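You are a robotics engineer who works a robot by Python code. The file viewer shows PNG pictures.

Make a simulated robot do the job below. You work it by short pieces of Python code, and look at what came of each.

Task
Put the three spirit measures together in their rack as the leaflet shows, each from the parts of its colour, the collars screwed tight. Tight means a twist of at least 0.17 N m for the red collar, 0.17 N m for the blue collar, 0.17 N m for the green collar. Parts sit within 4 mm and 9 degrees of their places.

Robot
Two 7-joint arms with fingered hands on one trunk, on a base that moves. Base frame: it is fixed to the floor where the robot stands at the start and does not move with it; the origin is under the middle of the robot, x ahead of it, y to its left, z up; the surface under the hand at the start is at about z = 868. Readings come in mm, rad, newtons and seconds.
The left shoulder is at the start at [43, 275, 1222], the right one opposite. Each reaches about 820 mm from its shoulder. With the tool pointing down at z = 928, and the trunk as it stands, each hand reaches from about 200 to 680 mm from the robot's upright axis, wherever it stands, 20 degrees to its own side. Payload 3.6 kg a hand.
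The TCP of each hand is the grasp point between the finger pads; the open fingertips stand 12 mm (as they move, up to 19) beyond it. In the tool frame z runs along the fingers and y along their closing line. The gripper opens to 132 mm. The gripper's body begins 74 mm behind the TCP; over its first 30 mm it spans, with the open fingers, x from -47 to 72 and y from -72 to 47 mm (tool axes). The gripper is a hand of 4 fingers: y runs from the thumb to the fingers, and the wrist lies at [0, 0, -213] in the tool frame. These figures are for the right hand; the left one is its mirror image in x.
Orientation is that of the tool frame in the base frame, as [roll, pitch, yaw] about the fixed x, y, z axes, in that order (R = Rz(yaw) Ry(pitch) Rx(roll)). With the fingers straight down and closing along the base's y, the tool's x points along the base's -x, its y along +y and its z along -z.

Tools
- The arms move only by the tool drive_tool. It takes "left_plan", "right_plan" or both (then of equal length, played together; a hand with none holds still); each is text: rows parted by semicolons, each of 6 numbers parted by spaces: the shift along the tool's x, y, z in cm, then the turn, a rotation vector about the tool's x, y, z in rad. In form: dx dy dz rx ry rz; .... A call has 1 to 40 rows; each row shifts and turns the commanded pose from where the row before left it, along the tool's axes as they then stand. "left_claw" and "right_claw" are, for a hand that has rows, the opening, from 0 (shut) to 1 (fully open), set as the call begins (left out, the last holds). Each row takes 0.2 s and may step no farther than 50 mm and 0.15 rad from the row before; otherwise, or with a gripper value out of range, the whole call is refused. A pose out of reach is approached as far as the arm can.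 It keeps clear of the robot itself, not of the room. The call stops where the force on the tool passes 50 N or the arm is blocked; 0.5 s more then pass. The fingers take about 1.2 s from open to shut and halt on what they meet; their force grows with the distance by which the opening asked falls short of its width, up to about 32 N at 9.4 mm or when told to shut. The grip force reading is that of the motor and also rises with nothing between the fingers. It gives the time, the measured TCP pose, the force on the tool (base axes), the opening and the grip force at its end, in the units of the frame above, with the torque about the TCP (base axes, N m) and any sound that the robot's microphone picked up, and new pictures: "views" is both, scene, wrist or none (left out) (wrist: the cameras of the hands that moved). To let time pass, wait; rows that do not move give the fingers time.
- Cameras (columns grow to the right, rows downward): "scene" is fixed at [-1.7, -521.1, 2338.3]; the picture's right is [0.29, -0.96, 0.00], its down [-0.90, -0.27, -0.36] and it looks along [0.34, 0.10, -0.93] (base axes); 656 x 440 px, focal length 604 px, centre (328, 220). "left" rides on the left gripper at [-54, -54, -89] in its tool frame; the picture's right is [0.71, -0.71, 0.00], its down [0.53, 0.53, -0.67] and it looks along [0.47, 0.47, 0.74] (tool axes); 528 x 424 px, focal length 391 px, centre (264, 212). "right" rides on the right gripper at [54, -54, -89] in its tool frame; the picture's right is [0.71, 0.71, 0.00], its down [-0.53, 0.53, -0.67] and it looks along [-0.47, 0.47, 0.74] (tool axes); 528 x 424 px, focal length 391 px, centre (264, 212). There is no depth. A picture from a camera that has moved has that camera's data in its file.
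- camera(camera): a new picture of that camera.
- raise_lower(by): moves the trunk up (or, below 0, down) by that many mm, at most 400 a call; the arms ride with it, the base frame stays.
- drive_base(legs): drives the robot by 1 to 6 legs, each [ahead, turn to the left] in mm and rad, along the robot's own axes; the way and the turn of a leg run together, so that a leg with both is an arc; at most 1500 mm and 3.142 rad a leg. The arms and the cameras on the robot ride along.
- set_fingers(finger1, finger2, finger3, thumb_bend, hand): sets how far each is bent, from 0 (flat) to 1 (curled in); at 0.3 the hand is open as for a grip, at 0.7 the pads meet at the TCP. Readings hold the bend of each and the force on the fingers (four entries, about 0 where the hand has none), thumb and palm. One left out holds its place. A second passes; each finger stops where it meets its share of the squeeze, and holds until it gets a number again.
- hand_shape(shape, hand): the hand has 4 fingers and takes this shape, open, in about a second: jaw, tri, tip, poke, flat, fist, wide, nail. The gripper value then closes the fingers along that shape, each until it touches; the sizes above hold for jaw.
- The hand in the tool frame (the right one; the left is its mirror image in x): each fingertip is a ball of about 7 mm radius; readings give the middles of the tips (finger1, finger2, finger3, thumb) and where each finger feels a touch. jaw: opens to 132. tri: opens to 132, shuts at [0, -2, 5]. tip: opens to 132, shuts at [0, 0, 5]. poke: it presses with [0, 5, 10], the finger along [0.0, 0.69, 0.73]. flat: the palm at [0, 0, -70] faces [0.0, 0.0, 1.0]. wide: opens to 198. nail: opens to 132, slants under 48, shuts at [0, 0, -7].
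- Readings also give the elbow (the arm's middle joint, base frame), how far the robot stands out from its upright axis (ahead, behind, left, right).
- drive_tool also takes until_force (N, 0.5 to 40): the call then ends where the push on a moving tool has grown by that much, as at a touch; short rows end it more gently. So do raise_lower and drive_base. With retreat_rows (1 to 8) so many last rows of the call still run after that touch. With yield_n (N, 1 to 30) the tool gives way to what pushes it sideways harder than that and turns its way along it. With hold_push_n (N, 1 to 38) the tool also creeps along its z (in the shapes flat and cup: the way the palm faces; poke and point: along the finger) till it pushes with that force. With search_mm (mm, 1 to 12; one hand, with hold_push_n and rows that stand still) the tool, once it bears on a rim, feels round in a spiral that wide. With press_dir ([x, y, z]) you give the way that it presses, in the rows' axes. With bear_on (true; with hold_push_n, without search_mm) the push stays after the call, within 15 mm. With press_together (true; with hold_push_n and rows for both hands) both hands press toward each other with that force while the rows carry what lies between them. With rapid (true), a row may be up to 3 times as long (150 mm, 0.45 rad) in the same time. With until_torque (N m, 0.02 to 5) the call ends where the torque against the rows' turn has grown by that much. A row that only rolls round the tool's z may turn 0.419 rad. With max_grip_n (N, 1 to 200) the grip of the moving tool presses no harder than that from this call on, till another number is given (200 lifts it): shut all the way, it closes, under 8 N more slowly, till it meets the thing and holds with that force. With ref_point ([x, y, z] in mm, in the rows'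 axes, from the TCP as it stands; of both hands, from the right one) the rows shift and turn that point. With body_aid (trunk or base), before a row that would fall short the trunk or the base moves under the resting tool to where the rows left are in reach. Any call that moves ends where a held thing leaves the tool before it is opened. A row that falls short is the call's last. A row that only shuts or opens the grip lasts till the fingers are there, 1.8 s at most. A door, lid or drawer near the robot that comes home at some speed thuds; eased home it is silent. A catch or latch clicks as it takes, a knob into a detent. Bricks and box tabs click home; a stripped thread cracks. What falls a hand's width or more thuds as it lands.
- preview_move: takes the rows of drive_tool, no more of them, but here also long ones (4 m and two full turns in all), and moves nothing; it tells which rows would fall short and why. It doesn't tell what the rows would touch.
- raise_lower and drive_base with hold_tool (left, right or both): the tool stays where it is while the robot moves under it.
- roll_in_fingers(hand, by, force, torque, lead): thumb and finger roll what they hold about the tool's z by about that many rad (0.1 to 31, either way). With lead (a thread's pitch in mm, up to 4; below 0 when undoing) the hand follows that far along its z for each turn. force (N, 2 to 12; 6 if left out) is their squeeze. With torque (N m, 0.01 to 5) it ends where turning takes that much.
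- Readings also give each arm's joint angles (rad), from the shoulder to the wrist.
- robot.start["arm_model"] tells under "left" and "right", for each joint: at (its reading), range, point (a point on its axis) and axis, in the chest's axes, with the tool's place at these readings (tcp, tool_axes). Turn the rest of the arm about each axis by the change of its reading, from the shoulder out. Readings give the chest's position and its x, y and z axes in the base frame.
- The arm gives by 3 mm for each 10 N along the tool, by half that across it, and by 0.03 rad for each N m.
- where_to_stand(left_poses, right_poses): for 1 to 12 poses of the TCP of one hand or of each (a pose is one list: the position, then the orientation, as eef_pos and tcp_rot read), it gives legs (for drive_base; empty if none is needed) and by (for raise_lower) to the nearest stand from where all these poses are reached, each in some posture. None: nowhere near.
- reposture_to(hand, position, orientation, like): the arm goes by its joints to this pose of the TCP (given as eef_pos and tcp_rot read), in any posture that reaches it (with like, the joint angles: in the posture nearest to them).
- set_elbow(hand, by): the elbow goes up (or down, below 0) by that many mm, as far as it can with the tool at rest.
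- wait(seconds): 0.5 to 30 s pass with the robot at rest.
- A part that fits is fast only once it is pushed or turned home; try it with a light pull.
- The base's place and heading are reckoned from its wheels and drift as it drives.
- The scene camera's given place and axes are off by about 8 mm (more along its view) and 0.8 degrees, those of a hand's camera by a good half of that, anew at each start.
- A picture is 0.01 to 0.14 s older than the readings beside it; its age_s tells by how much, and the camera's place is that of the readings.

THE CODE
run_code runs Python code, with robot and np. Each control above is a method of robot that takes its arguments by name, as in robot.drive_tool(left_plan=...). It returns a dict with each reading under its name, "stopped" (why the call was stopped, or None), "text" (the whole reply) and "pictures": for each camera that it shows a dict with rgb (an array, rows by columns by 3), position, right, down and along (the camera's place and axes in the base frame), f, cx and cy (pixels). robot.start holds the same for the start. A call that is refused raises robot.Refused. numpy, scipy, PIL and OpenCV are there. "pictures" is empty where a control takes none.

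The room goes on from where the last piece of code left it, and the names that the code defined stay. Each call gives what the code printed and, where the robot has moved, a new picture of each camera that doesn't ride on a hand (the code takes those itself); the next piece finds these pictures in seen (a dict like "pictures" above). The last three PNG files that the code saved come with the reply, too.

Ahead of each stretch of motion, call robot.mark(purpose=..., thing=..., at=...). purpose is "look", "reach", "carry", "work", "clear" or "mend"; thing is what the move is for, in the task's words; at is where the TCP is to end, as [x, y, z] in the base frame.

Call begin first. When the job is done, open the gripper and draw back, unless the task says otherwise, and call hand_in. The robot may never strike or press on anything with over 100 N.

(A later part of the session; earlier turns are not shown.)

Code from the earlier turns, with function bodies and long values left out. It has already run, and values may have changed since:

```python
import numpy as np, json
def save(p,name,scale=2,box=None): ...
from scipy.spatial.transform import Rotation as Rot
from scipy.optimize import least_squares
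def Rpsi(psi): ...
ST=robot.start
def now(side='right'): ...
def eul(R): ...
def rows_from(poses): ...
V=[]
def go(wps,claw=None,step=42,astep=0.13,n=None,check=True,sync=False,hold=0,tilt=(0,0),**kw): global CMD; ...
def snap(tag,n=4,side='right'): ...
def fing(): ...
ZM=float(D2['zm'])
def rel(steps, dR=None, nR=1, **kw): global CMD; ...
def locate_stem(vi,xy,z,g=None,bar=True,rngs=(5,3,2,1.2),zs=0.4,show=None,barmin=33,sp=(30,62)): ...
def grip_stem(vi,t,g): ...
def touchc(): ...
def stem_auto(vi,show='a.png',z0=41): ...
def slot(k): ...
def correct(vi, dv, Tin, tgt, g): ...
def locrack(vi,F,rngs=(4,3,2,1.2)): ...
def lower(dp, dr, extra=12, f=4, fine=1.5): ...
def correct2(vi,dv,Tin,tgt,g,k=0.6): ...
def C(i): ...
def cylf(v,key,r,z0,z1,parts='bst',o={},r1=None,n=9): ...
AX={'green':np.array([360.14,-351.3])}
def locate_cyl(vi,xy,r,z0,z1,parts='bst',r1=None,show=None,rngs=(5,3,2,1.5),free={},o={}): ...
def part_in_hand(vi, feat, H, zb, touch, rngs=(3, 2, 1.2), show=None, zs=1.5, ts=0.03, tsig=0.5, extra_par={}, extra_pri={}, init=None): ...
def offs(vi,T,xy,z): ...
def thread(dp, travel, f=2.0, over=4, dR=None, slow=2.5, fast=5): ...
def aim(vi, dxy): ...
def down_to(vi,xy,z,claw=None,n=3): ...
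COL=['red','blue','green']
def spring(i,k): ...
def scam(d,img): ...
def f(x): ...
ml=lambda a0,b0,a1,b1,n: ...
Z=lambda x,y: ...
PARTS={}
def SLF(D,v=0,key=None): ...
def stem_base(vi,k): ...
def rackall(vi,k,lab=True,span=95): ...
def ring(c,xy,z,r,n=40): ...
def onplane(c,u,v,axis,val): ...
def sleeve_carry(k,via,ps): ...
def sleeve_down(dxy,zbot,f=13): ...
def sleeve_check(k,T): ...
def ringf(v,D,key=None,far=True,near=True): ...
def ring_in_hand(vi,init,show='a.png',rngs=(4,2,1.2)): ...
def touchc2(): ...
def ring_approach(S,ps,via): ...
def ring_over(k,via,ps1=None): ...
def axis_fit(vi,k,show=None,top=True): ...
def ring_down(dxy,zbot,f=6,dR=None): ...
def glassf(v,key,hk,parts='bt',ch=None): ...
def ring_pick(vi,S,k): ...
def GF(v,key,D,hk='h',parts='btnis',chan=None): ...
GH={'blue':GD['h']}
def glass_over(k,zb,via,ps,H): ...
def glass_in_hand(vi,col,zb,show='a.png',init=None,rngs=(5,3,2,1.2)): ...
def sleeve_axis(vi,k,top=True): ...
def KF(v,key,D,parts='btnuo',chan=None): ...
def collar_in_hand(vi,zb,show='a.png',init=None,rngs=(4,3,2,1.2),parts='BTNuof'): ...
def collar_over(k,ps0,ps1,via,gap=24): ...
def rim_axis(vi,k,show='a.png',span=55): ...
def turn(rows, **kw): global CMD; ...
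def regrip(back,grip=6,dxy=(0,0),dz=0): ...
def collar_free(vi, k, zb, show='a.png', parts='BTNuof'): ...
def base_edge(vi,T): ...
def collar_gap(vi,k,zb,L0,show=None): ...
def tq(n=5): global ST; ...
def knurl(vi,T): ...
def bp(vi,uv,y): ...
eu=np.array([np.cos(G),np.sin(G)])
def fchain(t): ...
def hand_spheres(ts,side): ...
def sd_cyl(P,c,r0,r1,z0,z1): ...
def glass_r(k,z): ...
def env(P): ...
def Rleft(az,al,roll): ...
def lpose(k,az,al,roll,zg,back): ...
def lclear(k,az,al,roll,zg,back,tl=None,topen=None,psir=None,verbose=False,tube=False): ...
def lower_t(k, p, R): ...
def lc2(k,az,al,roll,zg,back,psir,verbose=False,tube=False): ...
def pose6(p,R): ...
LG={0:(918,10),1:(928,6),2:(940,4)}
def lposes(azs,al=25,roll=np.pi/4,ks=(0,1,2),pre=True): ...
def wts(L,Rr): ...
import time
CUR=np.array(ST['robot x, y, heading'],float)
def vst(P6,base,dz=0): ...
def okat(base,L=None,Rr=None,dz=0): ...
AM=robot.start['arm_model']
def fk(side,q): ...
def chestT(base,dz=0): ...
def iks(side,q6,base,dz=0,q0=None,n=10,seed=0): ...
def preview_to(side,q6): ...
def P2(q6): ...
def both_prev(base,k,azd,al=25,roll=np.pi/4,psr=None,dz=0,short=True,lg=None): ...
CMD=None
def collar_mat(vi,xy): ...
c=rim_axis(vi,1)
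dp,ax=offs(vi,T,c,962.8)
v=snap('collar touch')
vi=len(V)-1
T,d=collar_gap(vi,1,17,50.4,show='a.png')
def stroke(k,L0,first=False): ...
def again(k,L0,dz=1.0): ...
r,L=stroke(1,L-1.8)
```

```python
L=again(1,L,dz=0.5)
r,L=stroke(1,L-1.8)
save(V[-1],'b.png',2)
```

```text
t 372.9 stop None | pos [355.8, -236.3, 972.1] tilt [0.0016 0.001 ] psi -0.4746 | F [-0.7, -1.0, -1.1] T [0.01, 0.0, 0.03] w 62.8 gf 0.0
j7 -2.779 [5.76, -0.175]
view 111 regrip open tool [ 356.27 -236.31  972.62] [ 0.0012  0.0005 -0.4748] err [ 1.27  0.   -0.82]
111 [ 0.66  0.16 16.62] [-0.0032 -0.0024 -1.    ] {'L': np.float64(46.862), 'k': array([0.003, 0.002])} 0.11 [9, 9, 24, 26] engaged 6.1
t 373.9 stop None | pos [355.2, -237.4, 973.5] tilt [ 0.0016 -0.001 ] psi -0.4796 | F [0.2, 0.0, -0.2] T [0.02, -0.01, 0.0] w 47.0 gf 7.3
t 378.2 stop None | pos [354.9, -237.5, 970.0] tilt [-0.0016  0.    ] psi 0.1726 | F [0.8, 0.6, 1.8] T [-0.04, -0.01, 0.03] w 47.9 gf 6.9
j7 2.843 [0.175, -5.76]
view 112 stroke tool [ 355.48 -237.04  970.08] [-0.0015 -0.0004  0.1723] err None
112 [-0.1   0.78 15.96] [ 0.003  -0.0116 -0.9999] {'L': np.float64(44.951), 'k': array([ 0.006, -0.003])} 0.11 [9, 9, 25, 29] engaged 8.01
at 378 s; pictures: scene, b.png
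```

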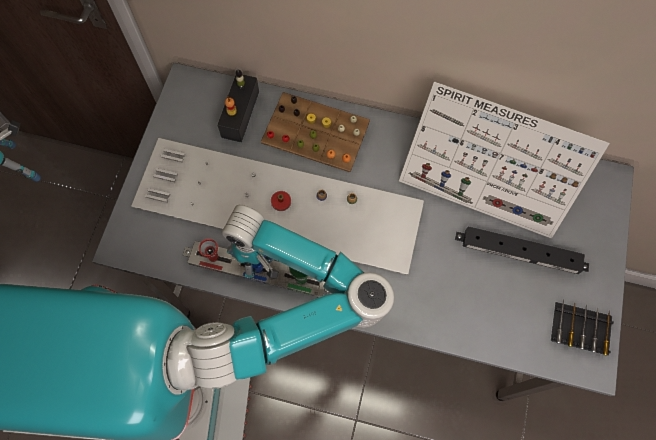

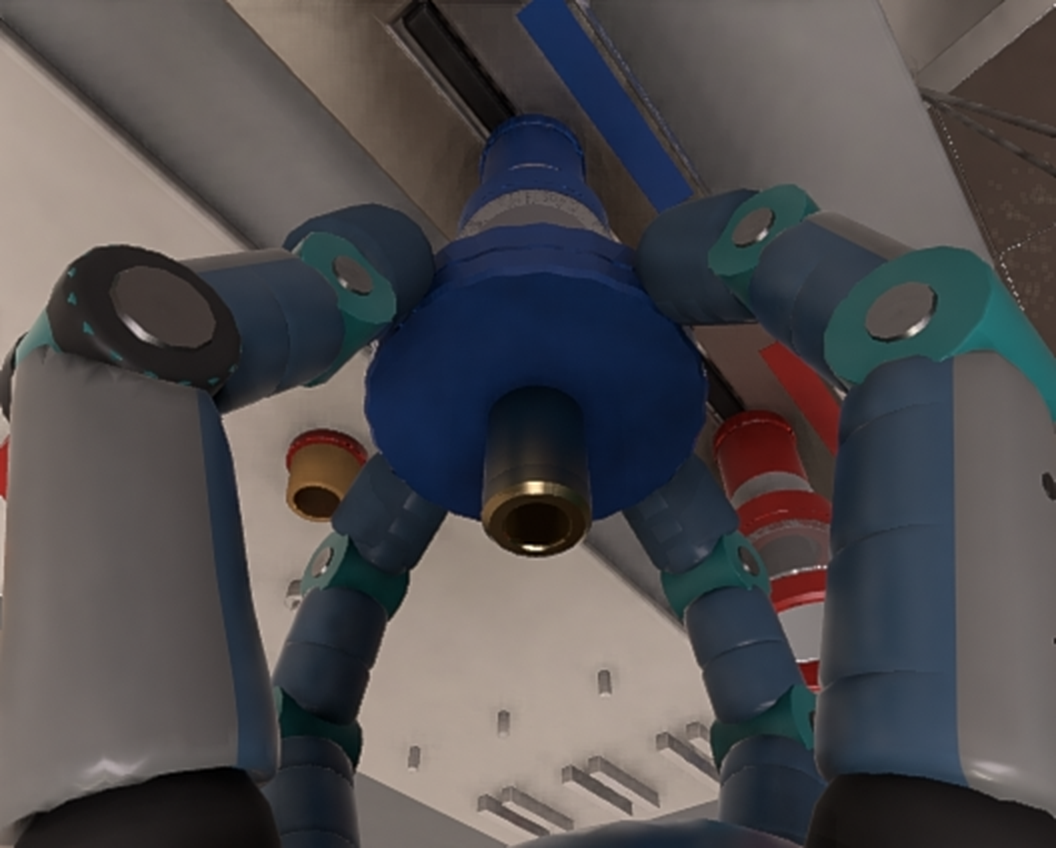

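```python
robot.mark(purpose='clear',thing='blue collar',at=[360,-236,1015])
r=rel([(0,0,1)],claw=0.6)
xy=PARTS['collar red']; PR=3.2; p0=eul(CMD[1])[2]; print(p0,CMD[0])
robot.mark(purpose='reach',thing='red collar',at=[*xy,881])
x,y=CMD[0][:2]
r=go([(x+1,y,992,p0+.3),(x+9,y,1014,p0+.65),(x+50,y,1020,p0+1.15),(480,-235,1000,p0+2.05),(xy[0]-12,xy[1],960,PR-.3),(xy[0],xy[1],926,PR)],step=36,astep=0.148)
v=snap('red collar hover'); vi=len(V)-1; save(v,'b.png',2); print(ST['right_joint angles'])
cxy=collar_mat(vi,xy)
```

```text
t 378.9 stop None | pos [354.1, -237.9, 970.2] tilt [-0.0016  0.    ] psi 0.1706 | F [-0.2, -0.3, 0.2] T [0.04, 0.0, 0.05] w 52.3 gf 0.1
0.17079534705883861 [ 354.59797466 -237.07302451  971.00938672]
t 384.1 stop None | pos [544.6, -235.2, 926.2] tilt [-0.0026 -0.002 ] psi -3.0796 | F [0.2, -0.2, 0.8] T [-0.01, -0.01, -0.01] w 78.6 gf 0.1
view 113 red collar hover tool [ 545.19 -235.33  926.4 ] [-0.002  -0.0026  3.2037] err [-0.04 -1.2   0.4 ]
[0.956, 1.045, -0.894, 1.635, -1.782, 1.599, -0.703]
n 127 med|r| 0.295 rms 0.455 cost 73.6
collar [ 544.98 -233.86]
at 384 s; pictures: scene, b.png, a.png
```

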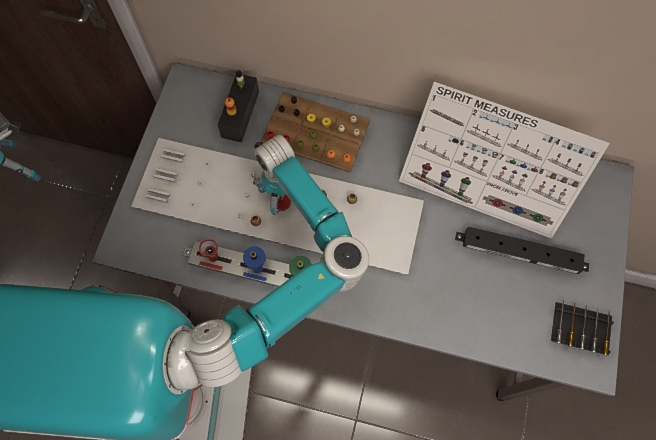

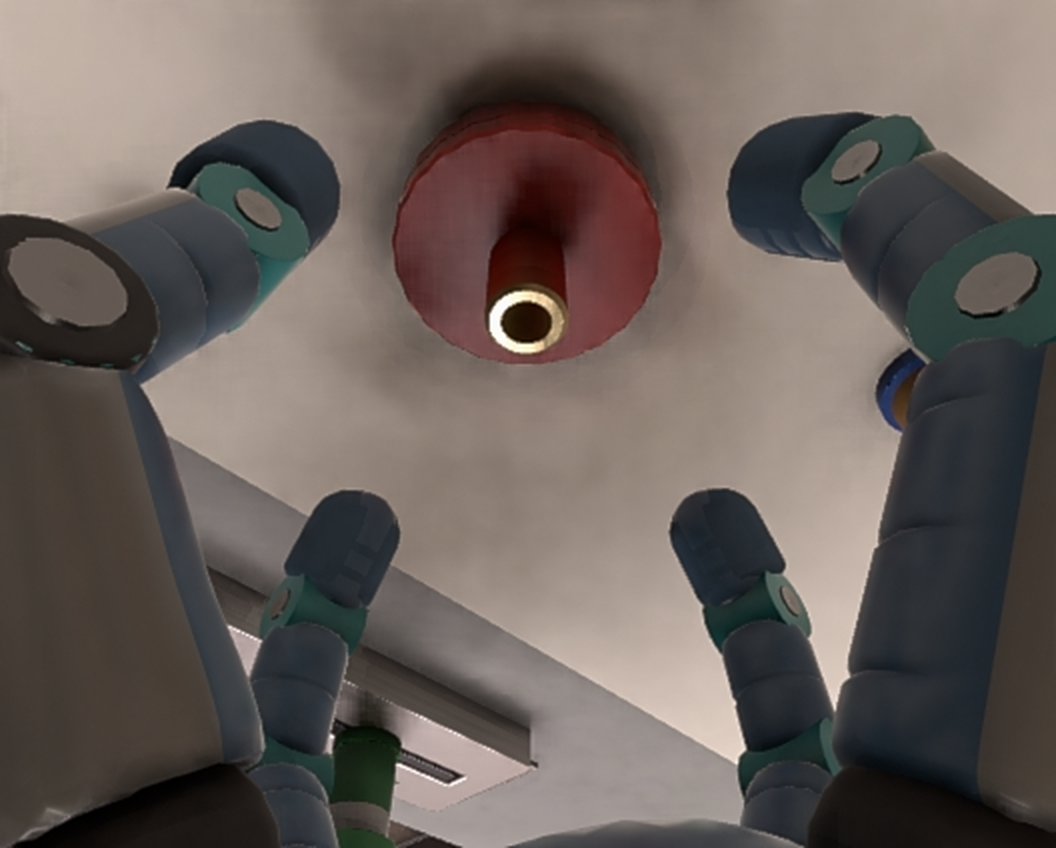

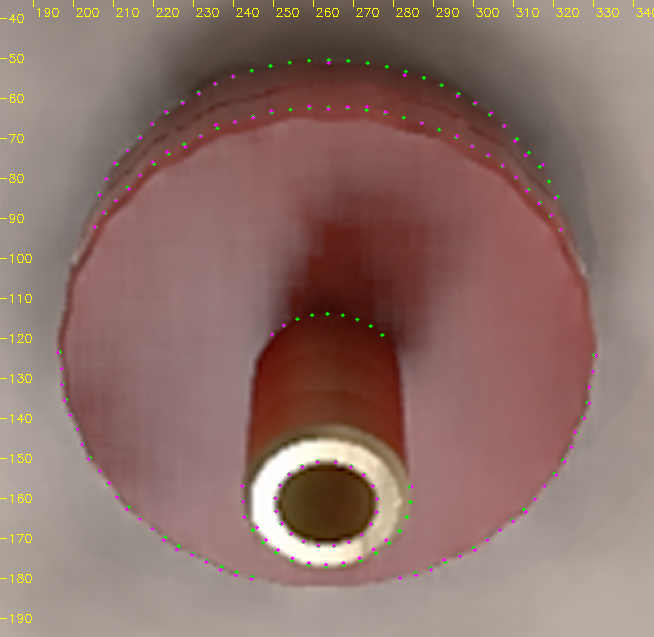

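```python
dxy=aim(113,cxy-V[113]['tp'][:2]); x,y=CMD[0][:2]+dxy; print(dxy)
r=go([(x,y,905,3.45),(x,y,882.2,3.6)],claw=0.47,step=14,astep=0.14)
r=rel([(0,0,0)],claw=0,max_grip_n=8); fing()
v=snap('red collar grip'); vi=len(V)-1
T=collar_in_hand(vi,V[vi]['tp'][2]-ZM,show=None)
assert 46<ST['right_width']<51
vi=collar_over(0,3.6,6.0,[(470,-175,985,.52)],gap=22)
T=collar_in_hand(vi,17.3,show=None)
locrack(vi,rackall(vi,0))
c=rim_axis(vi,0); sleeve_axis(vi,0); dp,ax=offs(vi,T,c,950.8); print(dp)
```

```text
[0.06579679 0.23392641]
t 385.5 stop None | pos [545.6, -234.3, 881.2] tilt [-0.0016 -0.004 ] psi -2.6856 | F [0.6, 0.6, 0.7] T [-0.05, 0.04, 0.04] w 62.2 gf 0.0
t 386.6 stop None | pos [545.6, -234.6, 881.5] tilt [-0.0016 -0.004 ] psi -2.6866 | F [0.3, -0.4, 0.2] T [-0.02, -0.02, 0.0] w 49.4 gf 8.0
  > right_mean force: [0.1, -0.15, -0.01]
tips [[31.1, -0.2, 4.7], [0.0, 31.0, 4.6], [-30.7, -0.5, 5.4], [-0.6, -30.5, 4.9]] touch [[26.6, -0.4, 5.0], [-0.8, 25.8, 5.0], [-25.4, -0.2, 5.0], [1.3, -25.8, 4.7]] ff [2.6, 2.6, 2.3, 0.1, 2.1, 0.0]
view 114 red collar grip tool [ 545.7  -234.74  881.74] [-0.0008 -0.0037  3.5969] err [ 0.41 -0.85 -0.46]
n 85 med|r| 0.222 rms 0.432 cost 44.0
bottom [ 0.73  0.08 18.12] [0.06 0.06 0.06] tilt [ 0.0011 -0.0006] [0.0012 0.0013] top [  0.76   0.04 -18.31] touch [0.6  0.   7.72] {}
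t 390.9 stop None | pos [350.4, -120.1, 989.6] tilt [-0.0006 -0.002 ] psi -0.2856 | F [-0.2, -0.1, 0.3] T [-0.02, 0.01, 0.02] w 49.0 gf 7.7
tips [[29.2, 0.0, 4.7], [-0.7, 30.0, 4.7], [-29.9, 0.4, 5.5], [0.1, -29.2, 4.9]] touch [[25.7, 0.1, 4.4], [-1.0, 25.8, 5.2], [-26.3, 0.3, 5.9], [1.2, -26.3, 5.5]] ff [7.2, 6.7, 6.3, 0.0, 6.6, 0.0]
[1.152, 0.946, -1.002, 2.328, -1.635, 1.717, -2.642] [5.585, -0.349]
view 115 collar over tool [ 350.95 -119.97  990.19] [ 0.0002 -0.004  -0.2847] err [ 0.25  0.03 -0.41]
n 106 med|r| 0.241 rms 0.405 cost 50.6
bottom [ 0.26  0.03 17.58] [0.04 0.04 0.05] tilt [0.0099 0.0038] [0.0012 0.0012] top [  0.12  -0.33 -18.85] touch [-0.3  -0.25  8.05] {}
n 55 med|r| 0.136 rms 0.323 cost 23.4
dv [-0.87 -0.66 -1.49  0.86  0.72 -2.16]
n 41 med|r| 0.326 rms 0.487 cost 28.0
rim [ 349.63 -119.42] dz -0.39 [0.13 0.08] vs [ 350.2 -120. ]
n 21 med|r| 0.409 rms 0.634 cost 17.7
sleeve [ 350.28 -120.07] vs [ 350.2 -120. ]
part bottom [ 349.89 -120.53  971.12] axis [-0.0024 -0.0105  0.9999] target [ 349.63 -119.42]
[ -0.26438556   1.10953443 -20.31912437]
at 391 s; pictures: scene, b.png, a.png
```

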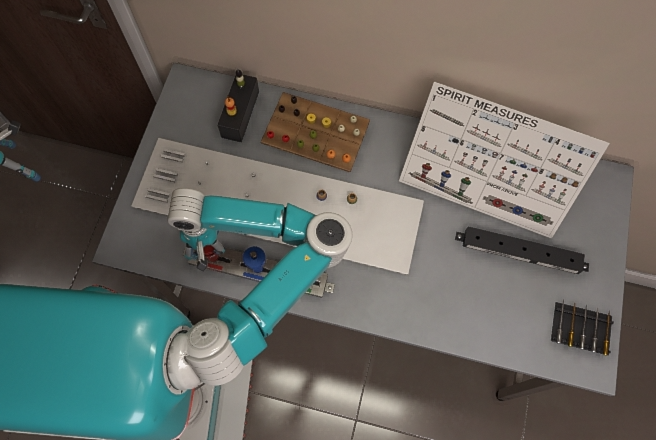

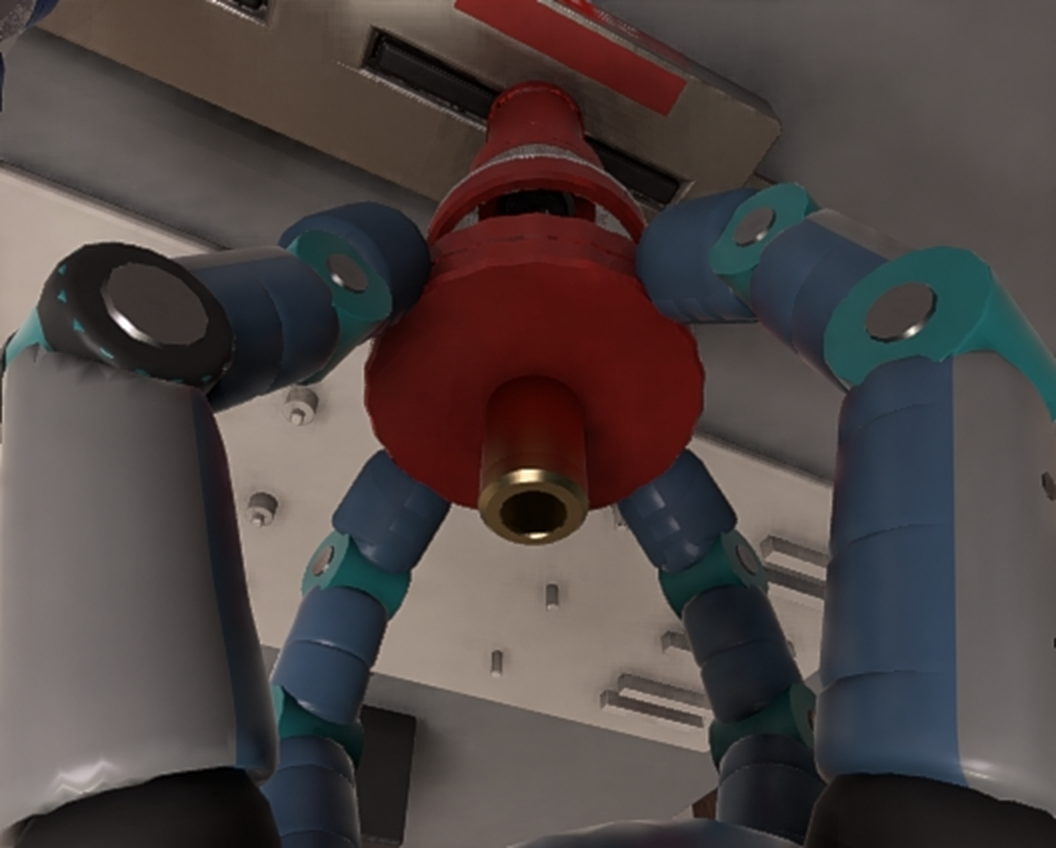

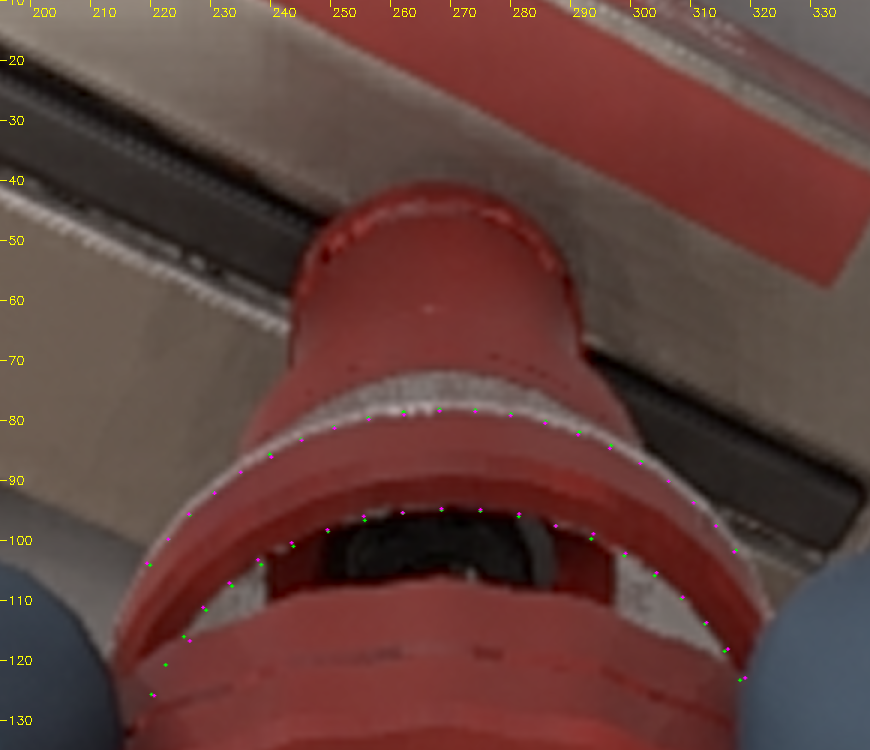

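```python
r=rel([(-0.2,0.4,-9),(-0.1,0.3,-7.5)])
v=snap('collar near'); vi=len(V)-1
T=collar_in_hand(vi,17.5,show=None)
locrack(vi,rackall(vi,0)); c2=sleeve_axis(vi,0); dp,ax=offs(vi,T,np.array([350.0,-119.6]),950.8); print(dp)
```

```text
t 391.8 stop None | pos [350.5, -119.8, 973.4] tilt [-0.0006 -0.001 ] psi -0.2866 | F [-0.4, 0.6, -0.7] T [-0.01, -0.01, -0.02] w 48.6 gf 8.0
view 116 collar near tool [ 350.89 -119.45  973.69] [-0.0001 -0.002  -0.2858] err [ 0.49 -0.15 -0.41]
n 101 med|r| 0.222 rms 0.386 cost 45.4
bottom [ 0.18  0.14 17.75] [0.05 0.05 0.05] tilt [0.0053 0.0033] [0.0012 0.0012] top [  0.06  -0.06 -18.68] touch [-0.2   0.25  7.88] {}
n 59 med|r| 0.167 rms 0.378 cost 25.9
dv [-1.05 -0.76 -0.81  0.52  0.8  -1.35]
n 28 med|r| 0.2 rms 0.462 cost 15.4
sleeve [ 349.75 -119.69] vs [ 350.2 -120. ]
part bottom [ 349.72 -120.03  955.13] axis [ 0.0006 -0.0059  1.    ] target [ 350.  -119.6]
[ 0.27690818  0.43175928 -4.32850729]
at 392 s; pictures: scene
```

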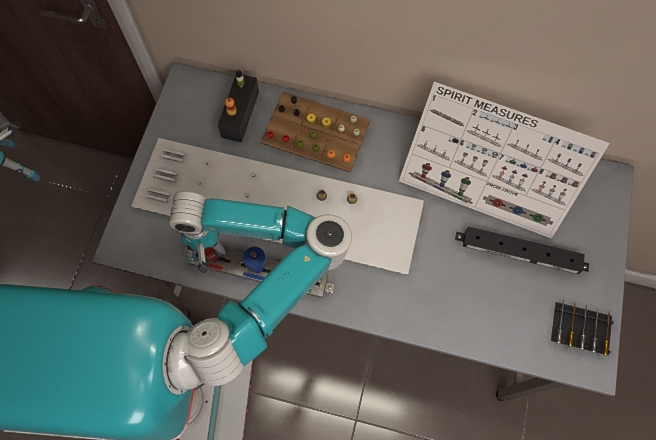

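```python
r=rel([(0.1,0.3,-2)]+[(0,0,-1.2)]*12,until_force=3.5); fing()
v=snap('collar touch'); vi=len(V)-1
T,d=collar_gap(vi,0,17.3,38.5,show='a.png')
assert 2.0<41-d['L']<3.3
robot.mark(purpose='work',thing='red collar',at=[350.3,-119.8,960])
r,L=stroke(0,36.7,True)
assert r['stopped'] is None
L=again(0,36.7,dz=0.5)
assert 36<L<37.5
r,L=stroke(0,L-1.8)
assert r['stopped'] is None
L=again(0,34.9,dz=0.5)
r,L=stroke(0,L-1.8)
save(V[-1],'b.png',2)
```

```text
t 394.1 stop stopped in row 9 (right hand): the force on the tool changed by as much as was asked; the commanded pose now lies on the row's line, as far along as the tool got | pos [351.1, -119.3, 965.2] tilt [-0.0006 -0.002 ] psi -0.2866 | F [0.7, -0.7, 3.2] T [0.0, 0.0, -0.01] w 48.6 gf 8.3
  > stopped in row 9 (right hand): the force on the tool changed by as much as was asked; the commanded pose now lies on the row's line, as far along as the tool got
tips [[29.2, 0.0, 4.7], [0.2, 29.7, 5.1], [-30.4, 0.1, 3.8], [0.1, -29.2, 4.9]] touch [[25.9, 0.4, 4.9], [-1.3, 25.8, 5.5], [-26.3, -0.2, 3.6], [1.1, -26.5, 4.4]] ff [7.5, 7.2, 7.2, 0.0, 7.2, 0.0]
view 117 collar touch tool [ 350.68 -118.45  965.38] [ 0.0003 -0.0028 -0.2862] err None
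117 [ 0.3  -0.08 17.36] [ 0.0015  0.0056 -1.    ] {'L': np.float64(38.704), 'k': array([0.004, 0.006])} 0.1 [9, 9, 24, 24] engaged 2.3
t 398.7 stop None | pos [350.2, -119.4, 963.3] tilt [ 0.0006 -0.002 ] psi 0.4856 | F [-0.7, 0.0, 1.9] T [-0.03, 0.05, 0.02] w 49.1 gf 7.1
j7 2.78 [0.175, -5.76]
view 118 stroke tool [ 350.2  -119.28  963.92] [ 0.0005 -0.002   0.4848] err None
118 [ 0.34  0.01 17.26] [-0.0068 -0.0022 -1.    ] {'L': np.float64(36.832), 'k': array([0.003, 0.003])} 0.1 [9, 9, 25, 24] engaged 4.17
t 402.9 stop None | pos [350.8, -119.0, 963.2] tilt [-0.0004  0.001 ] psi -0.2356 | F [0.2, 0.0, -0.5] T [-0.03, 0.01, -0.01] w 63.1 gf 0.1
j7 -2.691 [5.76, -0.349]
view 119 regrip open tool [ 351.25 -119.1   962.59] [ 0.0001  0.0009 -0.2362] err [ 0.85  0.1  -0.56]
119 [ 0.33 -0.6  15.52] [ 0.0007  0.003  -1.    ] {'L': np.float64(36.946), 'k': array([0.006, 0.004])} 0.1 [9, 9, 25, 21] engaged 4.05
t 404.1 stop None | pos [351.1, -119.1, 963.1] tilt [0.0016 0.001 ] psi -0.2376 | F [0.6, -0.1, 0.6] T [-0.03, -0.03, 0.02] w 47.6 gf 6.7
t 408.1 stop None | pos [350.4, -119.4, 960.6] tilt [0.0016 0.001 ] psi 0.4986 | F [-0.3, -0.5, 3.5] T [-0.03, 0.01, 0.02] w 47.6 gf 6.8
j7 2.817 [0.175, -5.76]
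view 120 stroke tool [ 350.66 -119.24  959.88] [0.0019 0.0009 0.4974] err None
120 [ 0.51 -0.12 14.9 ] [ 0.0032  0.002  -1.    ] {'L': np.float64(34.979), 'k': array([0.003, 0.004])} 0.1 [9, 9, 25, 18] engaged 6.02
t 412.4 stop None | pos [350.2, -119.0, 958.9] tilt [0.0036 0.003 ] psi -0.1876 | F [-0.2, -1.3, -0.4] T [0.01, 0.01, 0.0] w 62.7 gf 0.1
j7 -2.738 [5.76, -0.175]
view 121 regrip open tool [ 350.45 -119.27  959.17] [ 0.0019  0.0032 -0.1885] err [0.32 0.14 0.06]
121 [ 0.12 -0.17 14.31] [ 0.003  0.002 -1.   ] {'L': np.float64(35.172), 'k': array([0.004, 0.004])} 0.1 [8, 9, 24, 19] engaged 5.83
t 413.6 stop None | pos [351.0, -119.7, 958.5] tilt [-0.0006  0.004 ] psi -0.1916 | F [0.3, 0.0, -0.9] T [0.01, -0.02, 0.0] w 46.6 gf 7.3
t 417.9 stop None | pos [351.1, -120.5, 956.8] tilt [ 0.0006 -0.001 ] psi 0.5016 | F [0.3, 0.2, 2.1] T [0.04, 0.05, 0.02] w 47.4 gf 6.9
j7 2.798 [0.175, -5.76]
view 122 stroke tool [ 350.9  -120.07  955.95] [ 0.0017 -0.0008  0.5017] err None
122 [ 0.88  0.32 12.62] [ 0.021  -0.0245 -0.9995] {'L': np.float64(33.008), 'k': array([ 0.01 , -0.001])} 0.11 [7, 8, 22, 16] engaged 7.99
at 418 s; pictures: scene, a.png, b.png
```

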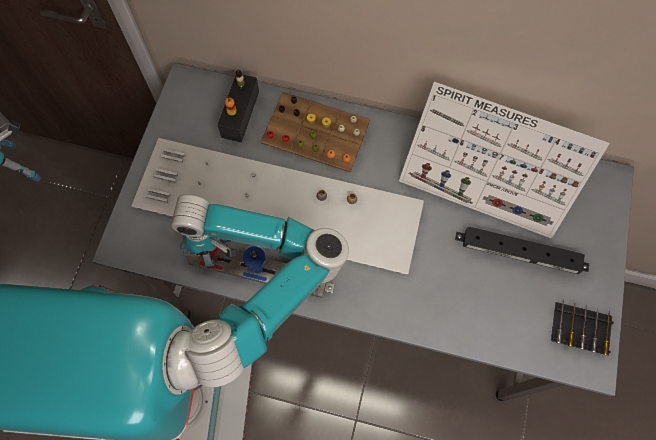

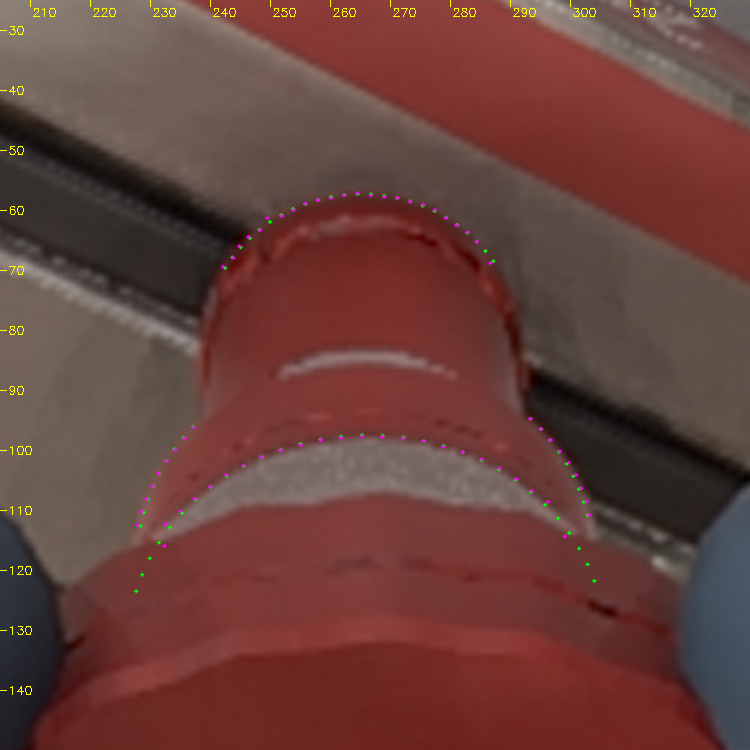

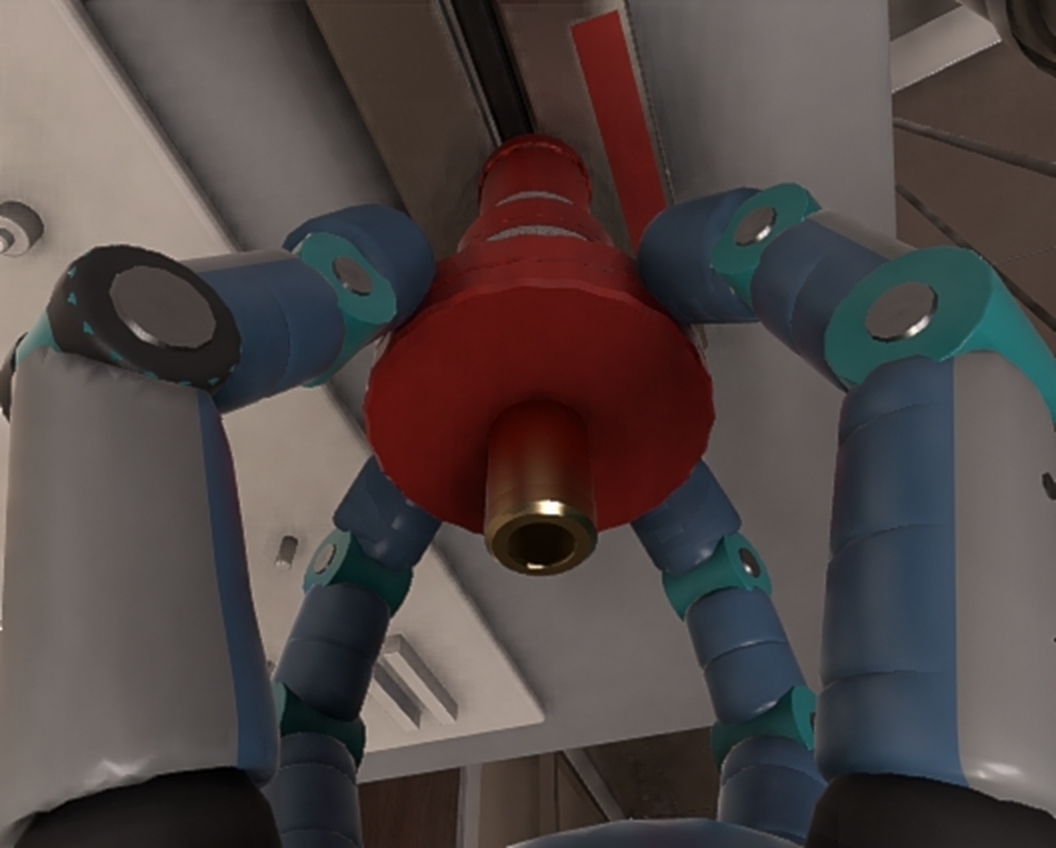

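```python
for azd in (-20,-35,-45,-55,-70,-88):
  for back in (6,10,13):
    ps=[np.radians(azd+90)+d_ for d_ in(-.2,0,.2)]
    best=max((lc2(0,np.radians(azd),np.radians(al),np.pi/4,zg,back,ps),al,zg) for al in(15,20,25,30,35) for zg in(918,920,922))
    print(azd,back,np.round(best,1),end=' '); lc2(0,np.radians(azd),np.radians(best[1]),np.pi/4,best[2],back,ps,True)
CP=np.array(ST['chest position']); CA=np.array(ST['chest axes']).T
def both_prev(base,k,azd,al=25,roll=np.pi/4,psr=None,dz=0,lg=None):
    az=np.radians(azd); p,R,t=lpose(k,az,np.radians(al),roll,*(lg or LG[k])); top=912.6+GH[COL[k]]
    ps=(az+np.pi if psr is None else psr); h=np.array([np.cos(az),np.sin(az),0])
    L=vst([pose6(p-h*55+[0,0,30],R),pose6(p-h*35+[0,0,6],R),pose6(p,R),pose6(p,R)],base,dz)
    Rr=vst([pose6(np.r_[AX[COL[k]],top+8],Rpsi(ps))]*3+[pose6(np.r_[AX[COL[k]],top+8],Rpsi(ps-.4))],base,dz)
    try: t=robot.preview_move(left_plan=rows_from([now('left')]+[P2(q) for q in L]),right_plan=rows_from([now('right')]+[P2(q) for q in Rr]))['text']
    except robot.Refused as e: t='refused '+str(e)
    return ' | '.join(l[:170] for l in t.split('\n') if 'fingertips' not in l)
for h in(0.207,0.05,-0.1):
    for az in(-25,-35,-45,-55,-65): print(h,az,both_prev(np.array([CUR[0],CUR[1],h]),0,az))
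```

```text
-20 6 [  1.4  25.  920. ] t 27.9 7.0 {'table': (12.8, 'f2_1'), 'rack': (3.3, 'f2_1'), 'collar0': (1.4, 'f1_1'), 'right': (4.5, 'f0_1/f0_2t')}
-20 10 [  2.9  25.  918. ] t 25.5 7.0 {'table': (12.4, 'f2_1'), 'rack': (2.9, 'f2_1'), 'collar0': (3.2, 'f1_1'), 'right': (7.8, 'f0_1/f0_2t')}
-20 13 [  3.2  25.  918. ] t 22.6 7.0 {'table': (14.2, 'f2_1'), 'rack': (4.7, 'f2_1'), 'collar0': (3.2, 'f1_1'), 'right': (8.8, 'f1_0/f1_1')}
-35 6 [  1.4  25.  920. ] t 27.9 7.0 {'table': (12.8, 'f2_1'), 'rack': (3.3, 'f2_1'), 'collar0': (1.4, 'f0_1'), 'right': (4.5, 'f0_1/f0_2t')}
-35 10 [  2.9  25.  918. ] t 25.5 7.0 {'table': (12.4, 'f2_1'), 'rack': (2.9, 'f2_1'), 'collar0': (3.2, 'f0_1'), 'right': (7.8, 'f0_1/f0_2t')}
-35 13 [  3.2  25.  918. ] t 22.6 7.0 {'table': (14.2, 'f2_1'), 'rack': (4.7, 'f2_1'), 'collar0': (3.2, 'f1_1'), 'right': (8.8, 'f1_0/f1_1')}
-45 6 [  1.4  25.  920. ] t 27.9 7.0 {'table': (12.8, 'f2_1'), 'rack': (3.3, 'f2_1'), 'collar0': (1.4, 'f0_1'), 'right': (4.5, 'f0_1/f0_2t')}
-45 10 [  2.9  25.  918. ] t 25.5 7.0 {'table': (12.4, 'f2_1'), 'rack': (2.9, 'f2_1'), 'collar0': (3.2, 'f1_1'), 'right': (7.8, 'f1_1/f2_2t')}
-45 13 [  3.2  25.  918. ] t 22.6 7.0 {'table': (14.2, 'f2_1'), 'rack': (4.7, 'f2_1'), 'collar0': (3.2, 'f1_1'), 'right': (8.8, 'f1_0/f1_1')}
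-55 6 [  1.4  25.  920. ] t 27.9 7.0 {'table': (12.8, 'f2_1'), 'rack': (3.3, 'f2_1'), 'collar0': (1.4, 'f0_1'), 'right': (4.5, 'f0_1/f0_2t')}
-55 10 [  2.9  25.  918. ] t 25.5 7.0 {'table': (12.4, 'f2_1'), 'rack': (2.9, 'f2_1'), 'collar0': (3.2, 'f0_1'), 'right': (7.8, 'f0_1/f0_2t')}
-55 13 [  3.2  25.  918. ] t 22.6 7.0 {'table': (14.2, 'f2_1'), 'rack': (4.7, 'f2_1'), 'collar0': (3.2, 'f1_1'), 'right': (8.8, 'f1_0/f1_1')}
-70 6 [  1.4  25.  920. ] t 27.9 7.0 {'table': (12.8, 'f2_1'), 'rack': (3.3, 'f2_1'), 'collar0': (1.4, 'f1_1'), 'right': (4.5, 'f0_1/f0_2t')}
-70 10 [  2.9  25.  918. ] t 25.5 7.0 {'table': (12.4, 'f2_1'), 'rack': (2.9, 'f2_1'), 'collar0': (3.2, 'f1_1'), 'right': (7.8, 'f0_1/f0_2t')}
-70 13 [  3.2  25.  918. ] t 22.6 7.0 {'table': (14.2, 'f2_1'), 'rack': (4.7, 'f2_1'), 'collar0': (3.2, 'f1_1'), 'right': (8.8, 'f1_0/f1_1')}
-88 6 [  1.4  25.  920. ] t 27.9 7.0 {'table': (12.8, 'f2_1'), 'rack': (3.3, 'f2_1'), 'collar0': (1.4, 'f0_1'), 'right': (4.5, 'f0_1/f0_2t')}
-88 10 [  2.9  25.  918. ] t 25.5 7.0 {'table': (12.4, 'f2_1'), 'rack': (2.9, 'f2_1'), 'collar0': (3.2, 'f0_1'), 'right': (7.8, 'f0_1/f0_2t')}
-88 13 [  3.2  25.  918. ] t 22.6 7.0 {'table': (14.2, 'f2_1'), 'rack': (4.7, 'f2_1'), 'collar0': (3.2, 'f1_1'), 'right': (8.8, 'f0_0/f1_1')}
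0.207 -25 left hand would fall short: row 1, 2, 3, 4 (row 1: the arm would meet the robot's body; short by 157.0 mm and 0.611 rad; another posture of the arm reaches the last pose;
0.207 -35 left hand would fall short: row 1, 2, 3, 4 (row 1: the arm would meet the robot's body; short by 121.0 mm and 0.506 rad; another posture of the arm reaches the last pose;
0.207 -45 left hand would fall short: row 1, 2, 3, 4 (row 1: the arm would meet the robot's body; short by 141.0 mm and 0.663 rad; another posture of the arm reaches the last pose;
0.207 -55 left hand would fall short: row 1, 2, 3, 4 (row 1: joint 5 at its end (1 is at the shoulder); short by 98.0 mm and 0.506 rad; another posture of the arm reaches the last 
0.207 -65 every row is in reach
0.05 -25 left hand would fall short: row 1, 2, 3, 4 (row 1: the arm would meet the robot's body; short by 133.0 mm and 0.541 rad; another posture of the arm reaches the last pose;
0.05 -35 left hand would fall short: row 1, 2, 3, 4 (row 1: the arm would meet the robot's body; short by 158.0 mm and 0.698 rad; another posture of the arm reaches the last pose;
0.05 -45 left hand would fall short: row 1, 2, 3, 4 (row 1: joint 4, 6 at its end (1 is at the shoulder); short by 205.0 mm and 1.012 rad; another posture of the arm reaches the l
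0.05 -55 left hand would fall short: row 1, 2, 3, 4 (row 1: joint 4, 6 at its end (1 is at the shoulder); short by 200.0 mm and 1.065 rad; another posture of the arm reaches the l
0.05 -65 left hand would fall short: row 1 (row 1: joint 4, 6 at its end (1 is at the shoulder); short by 189.0 mm and 1.1 rad; another posture of the arm reaches the last pose; w
-0.1 -25 left hand would fall short: row 1, 2, 3, 4 (row 1: the arm would meet the robot's body; short by 111.0 mm and 0.454 rad; another posture of the arm reaches the last pose;
-0.1 -35 left hand would fall short: row 1, 2, 3, 4 (row 1: the arm would meet the robot's body; short by 170.0 mm and 0.785 rad; another posture of the arm reaches the last pose;
-0.1 -45 left hand would fall short: row 1, 2, 3, 4 (row 1: joint 4, 6 at its end (1 is at the shoulder); short by 200.0 mm and 1.012 rad; another posture of the arm reaches the l
-0.1 -55 left hand would fall short: row 1, 2, 3, 4 (row 1: joint 4, 6 at its end (1 is at the shoulder); short by 195.0 mm and 1.1 rad; another posture of the arm reaches the las
-0.1 -65 left hand would fall short: row 1, 2, 3, 4 (row 1: joint 4, 6 at its end (1 is at the shoulder); short by 183.0 mm and 1.134 rad; another posture of the arm reaches the l
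at 418 s; pictures: scene
```

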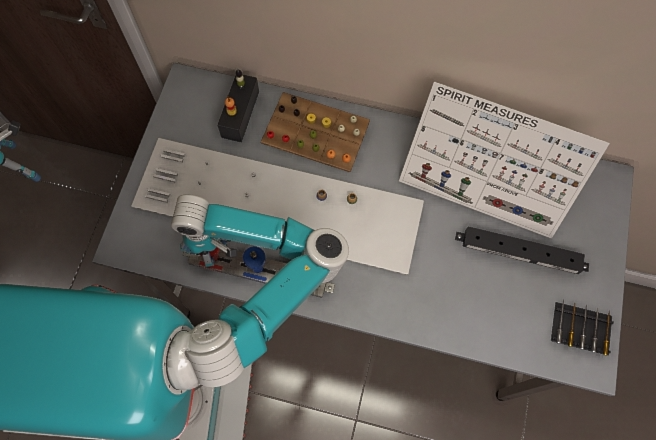

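```python
print(ST['left_joint angles'],ST['left_eef_pos'])
def iks2(side,q6,base,dz=0,seeds=None,j3s=np.linspace(-2.2,1.0,9)):
    cp,ca=chestT(base,dz); pt=ca.T@(np.array(q6[:3])-cp); Rt=ca.T@Rot.from_euler('xyz',q6[3:]).as_matrix(); rg=np.array(AM[side]['range']); out=[]
    q=np.array(ST[side+'_joint angles'])
    for j3 in j3s:
      for j5,j6 in((-1.3,1.2),(1.3,1.2),(-1.3,-1.0),(1.3,-1.0)):
        def f(x):
            qq=np.r_[x[:2],j3,x[2:]]; p,R,_=fk(side,qq); return np.r_[(p-pt)/200,Rot.from_matrix(R@Rt.T).as_rotvec()]
        lo,hi=np.delete(rg[:,0],2).copy(),np.delete(rg[:,1],2).copy(); lo[5],hi[5]=-7,7
        s=least_squares(f,np.array([1.0,0.8,1.9,j5,j6,0]),bounds=(lo,hi),max_nfev=40)
        if s.cost<1e-7:
            qq=np.r_[s.x[:2],j3,s.x[2:]]; qq[6]=(qq[6]+np.pi)%(2*np.pi)-np.pi
            if not any(np.abs(qq-o[0]).max()<.02 for o in out): pts=fk(side,qq)[2]; out.append((qq,pts[3],pts[5]))
    return out
for h,k,az in((0.207,0,-70),(-0.65,2,-38),(-0.65,1,-40)):
    p,R,t=lpose(k,np.radians(az),np.radians(25),np.pi/4,*LG[k]); print(h,COL[k],az)
    for qq,e,w in iks2('left',pose6(p,R),np.array([CUR[0],CUR[1],h])): print('  ',qq.round(2),'elbow',e.round(0),'wrist',w.round(0))
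```

```text
[1.511, 1.223, -1.044, 2.005, -1.271, 1.742, -0.417] [330.9, 320.3, 1127.8]
0.207 red -70
   [ 1.76  0.12 -2.2   1.82  2.41  0.7   0.22] elbow [339. 187.  40.] wrist [ 289.   31. -199.]
   [ 1.76  0.12 -2.2   1.82 -0.73 -0.7  -2.93] elbow [339. 187.  40.] wrist [ 289.   31. -199.]
   [ 1.34  0.33 -1.8   1.83  2.83  0.41 -0.67] elbow [341. 282. -64.] wrist [ 289.   31. -199.]
   [ 1.34  0.33 -1.8   1.83 -0.31 -0.41  2.47] elbow [341. 282. -64.] wrist [ 289.   31. -199.]
   [ 0.92  0.34 -1.4   1.83 -2.67  0.46 -1.85] elbow [ 287.  319. -172.] wrist [ 289.   31. -199.]
   [ 0.92  0.34 -1.4   1.83  0.47 -0.46  1.29] elbow [ 288.  319. -172.] wrist [ 289.   31. -199.]
   [ 0.5   0.16 -1.    1.82 -2.39  0.77 -2.6 ] elbow [ 190.  295. -265.] wrist [ 289.   31. -199.]
   [ 0.5   0.16 -1.    1.82  0.75 -0.77  0.54] elbow [ 190.  295. -265.] wrist [ 289.   31. -199.]
   [ 0.06 -0.28 -0.6   1.8  -2.52  1.21  3.07] elbow [  59.  181. -292.] wrist [ 289.   31. -199.]
   [ 0.06 -0.28 -0.6   1.8   0.62 -1.21 -0.07] elbow [  59.  181. -292.] wrist [ 289.   31. -199.]
-0.65 green -38
   [ 1.96 -0.15 -2.2   1.62 -2.38  1.33  0.27] elbow [295. 100.  65.] wrist [ 280.  -52. -181.]
   [ 1.96 -0.15 -2.2   1.62  0.76 -1.33 -2.87] elbow [295. 100.  65.] wrist [ 280.  -52. -180.]
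   [ 1.48  0.08 -1.8   1.63 -2.82  1.63 -0.21] elbow [336. 195. -40.] wrist [ 280.  -52. -181.]
   [ 1.48  0.08 -1.8   1.63  0.32 -1.63  2.93] elbow [336. 195. -40.] wrist [ 280.  -52. -180.]
   [ 1.03  0.09 -1.4   1.63 -0.15 -1.67  2.42] elbow [ 295.  236. -161.] wrist [ 280.  -52. -180.]
   [ 0.55 -0.1  -1.    1.62  2.52  1.46 -1.24] elbow [ 190.  212. -256.] wrist [ 280.  -52. -181.]
   [ 0.55 -0.1  -1.    1.62 -0.63 -1.46  1.91] elbow [ 190.  212. -256.] wrist [ 280.  -52. -180.]
-0.65 blue -40
   [ 1.8   0.03 -2.2   2.07 -2.62  1.7   0.4 ] elbow [329. 160.  43.] wrist [ 205.   45. -192.]
   [ 1.8   0.03 -2.2   2.07  0.52 -1.7  -2.74] elbow [329. 160.  43.] wrist [ 205.   45. -192.]
   [ 1.24  0.31 -1.8   2.08  0.02 -1.89  2.85] elbow [331. 288. -96.] wrist [ 205.   45. -192.]
   [ 0.72  0.33 -1.4   2.08  2.73  1.77 -0.88] elbow [ 243.  331. -220.] wrist [ 205.   45. -192.]
   [ 0.72  0.33 -1.4   2.08 -0.41 -1.77  2.26] elbow [ 243.  331. -220.] wrist [ 205.   45. -192.]
   [ 0.17  0.1  -1.    2.07  2.4   1.4  -1.44] elbow [  91.  286. -304.] wrist [ 205.   45. -192.]
   [ 0.17  0.1  -1.    2.07 -0.75 -1.4   1.7 ] elbow [  90.  286. -304.] wrist [ 205.   45. -192.]
at 418 s; pictures: none, as the robot has not moved
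```

```python
LG={0:(918,10),1:(926,5),2:(936,3)}
def base_after(ahead,turn):
    h0=CUR[2]; c=ahead*np.sinc(turn/2/np.pi); return np.array([CUR[0]+c*np.cos(h0+turn/2),CUR[1]+c*np.sin(h0+turn/2),h0+turn])
def seq_prev(base,azg,azb,al=22,roll=np.pi/4,dz=0,order=(2,1)):
    L=[];Rr=[]
    for k in order:
        az=np.radians({2:azg,1:azb}[k]); p,R,t=lpose(k,az,np.radians(al),roll,*LG[k]); top=912.6+GH[COL[k]]; h=np.array([np.cos(az),np.sin(az),0]); ps=az+np.pi
        out=p-h*45-np.r_[eu,0]*25+[0,0,10]
        L+=[pose6(out,R),pose6(p-h*35+[0,0,4],R),pose6(p,R),pose6(p-h*35+[0,0,4],R),pose6(out,R)]
        g=lambda z,a:pose6(np.r_[AX[COL[k]],z],Rpsi(ps+a))
        Rr+=[g(1030,0),g(top+8,0),g(top+8,-.4),g(top+8,-.4),g(1030,0)]
    L=vst(L,base,dz); Rr=vst(Rr,base,dz)
    try: t=robot.preview_move(left_plan=rows_from([now('left')]+[P2(q) for q in L]),right_plan=rows_from([now('right')]+[P2(q) for q in Rr]))['text']
    except robot.Refused as e: t='refused '+str(e)
    return ' | '.join(l[:135] for l in t.split('\n') if 'fingertips' not in l)
t0=time.time()
for dz in(0,90):
  for ah in(0,-50):
    for h in(-0.5,-0.62,-0.75):
        print(dz,ah,h,seq_prev(base_after(ah,h-CUR[2]),-38,-40,dz=dz),round(time.time()-t0))
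for k,az in((2,-38),(1,-40)):
    for al in(15,22):
        print(k,al,end=' '); lc2(k,np.radians(az),np.radians(al),np.pi/4,*LG[k],np.arange(0,1.57,.2)+np.radians(az+135),True)
```

```text
0 0 -0.5 left hand would fall short: row 1, 2, 3, 4, 5, 6, 10 (row 1: the arm would meet the robot's body; short by 25.0 mm and 0.087 rad; the l 2
0 0 -0.62 left hand would fall short: row 6, 10 (row 6: the arm would meet the robot's body; short by 10.0 mm and 0.0 rad; the last pose is in re 3
0 0 -0.75 left hand would fall short: row 6, 10 (row 6: the arm would meet the robot's body; short by 24.0 mm and 0.0 rad; the last pose is in re 5
0 -50 -0.5 every row is in reach 7
0 -50 -0.62 every row is in reach 8
0 -50 -0.75 every row is in reach 10
90 0 -0.5 left hand would fall short: row 1, 2, 3, 4, 5, 6, 7, 8, 9, 10 (row 1: the arm would meet the robot's body; short by 53.0 mm and 0.175 r 12
90 0 -0.62 left hand would fall short: row 1, 2, 3, 4, 5, 6 (row 1: the arm would meet the robot's body; short by 23.0 mm and 0.07 rad; another po 14
90 0 -0.75 every row is in reach 15
90 -50 -0.5 left hand would fall short: row 1, 2, 3, 4, 5, 6, 7, 8, 9, 10 (row 1: the arm would meet the robot's body; short by 26.0 mm and 0.087 r 17
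90 -50 -0.62 every row is in reach 19
90 -50 -0.75 every row is in reach 20
2 15 t 30.9 17.5 {'table': (16.0, 'f2_0'), 'rack': (6.5, 'f2_0'), 'body1': (24.9, 'palm'), 'collar1': (19.6, 'palm'), 'collar2': (14.9, 'f0_1'), 'right': (15.2, 'f0_1/f1_2t')}
2 22 t 30.9 12.5 {'table': (23.1, 'f2_1'), 'rack': (13.6, 'f2_1'), 'body1': (23.3, 'palm'), 'collar1': (18.4, 'palm'), 'collar2': (12.1, 'f0_1'), 'right': (10.8, 'f0_0/f1_2t')}
1 15 t 28.8 15.5 {'table': (7.9, 'f2_0'), 'rack': (-1.6, 'f2_0'), 'body0': (21.1, 'palm'), 'collar0': (15.5, 'palm'), 'collar1': (8.6, 'f1_1'), 'right': (8.7, 'f1_1/f2_2t')}
1 22 t 28.8 10.5 {'table': (15.4, 'f2_1'), 'rack': (5.9, 'f2_1'), 'body0': (19.9, 'palm'), 'collar0': (14.0, 'palm'), 'collar1': (6.5, 'f1_1'), 'right': (4.6, 'f1_0/f2_2t')}
at 418 s; pictures: scene
```

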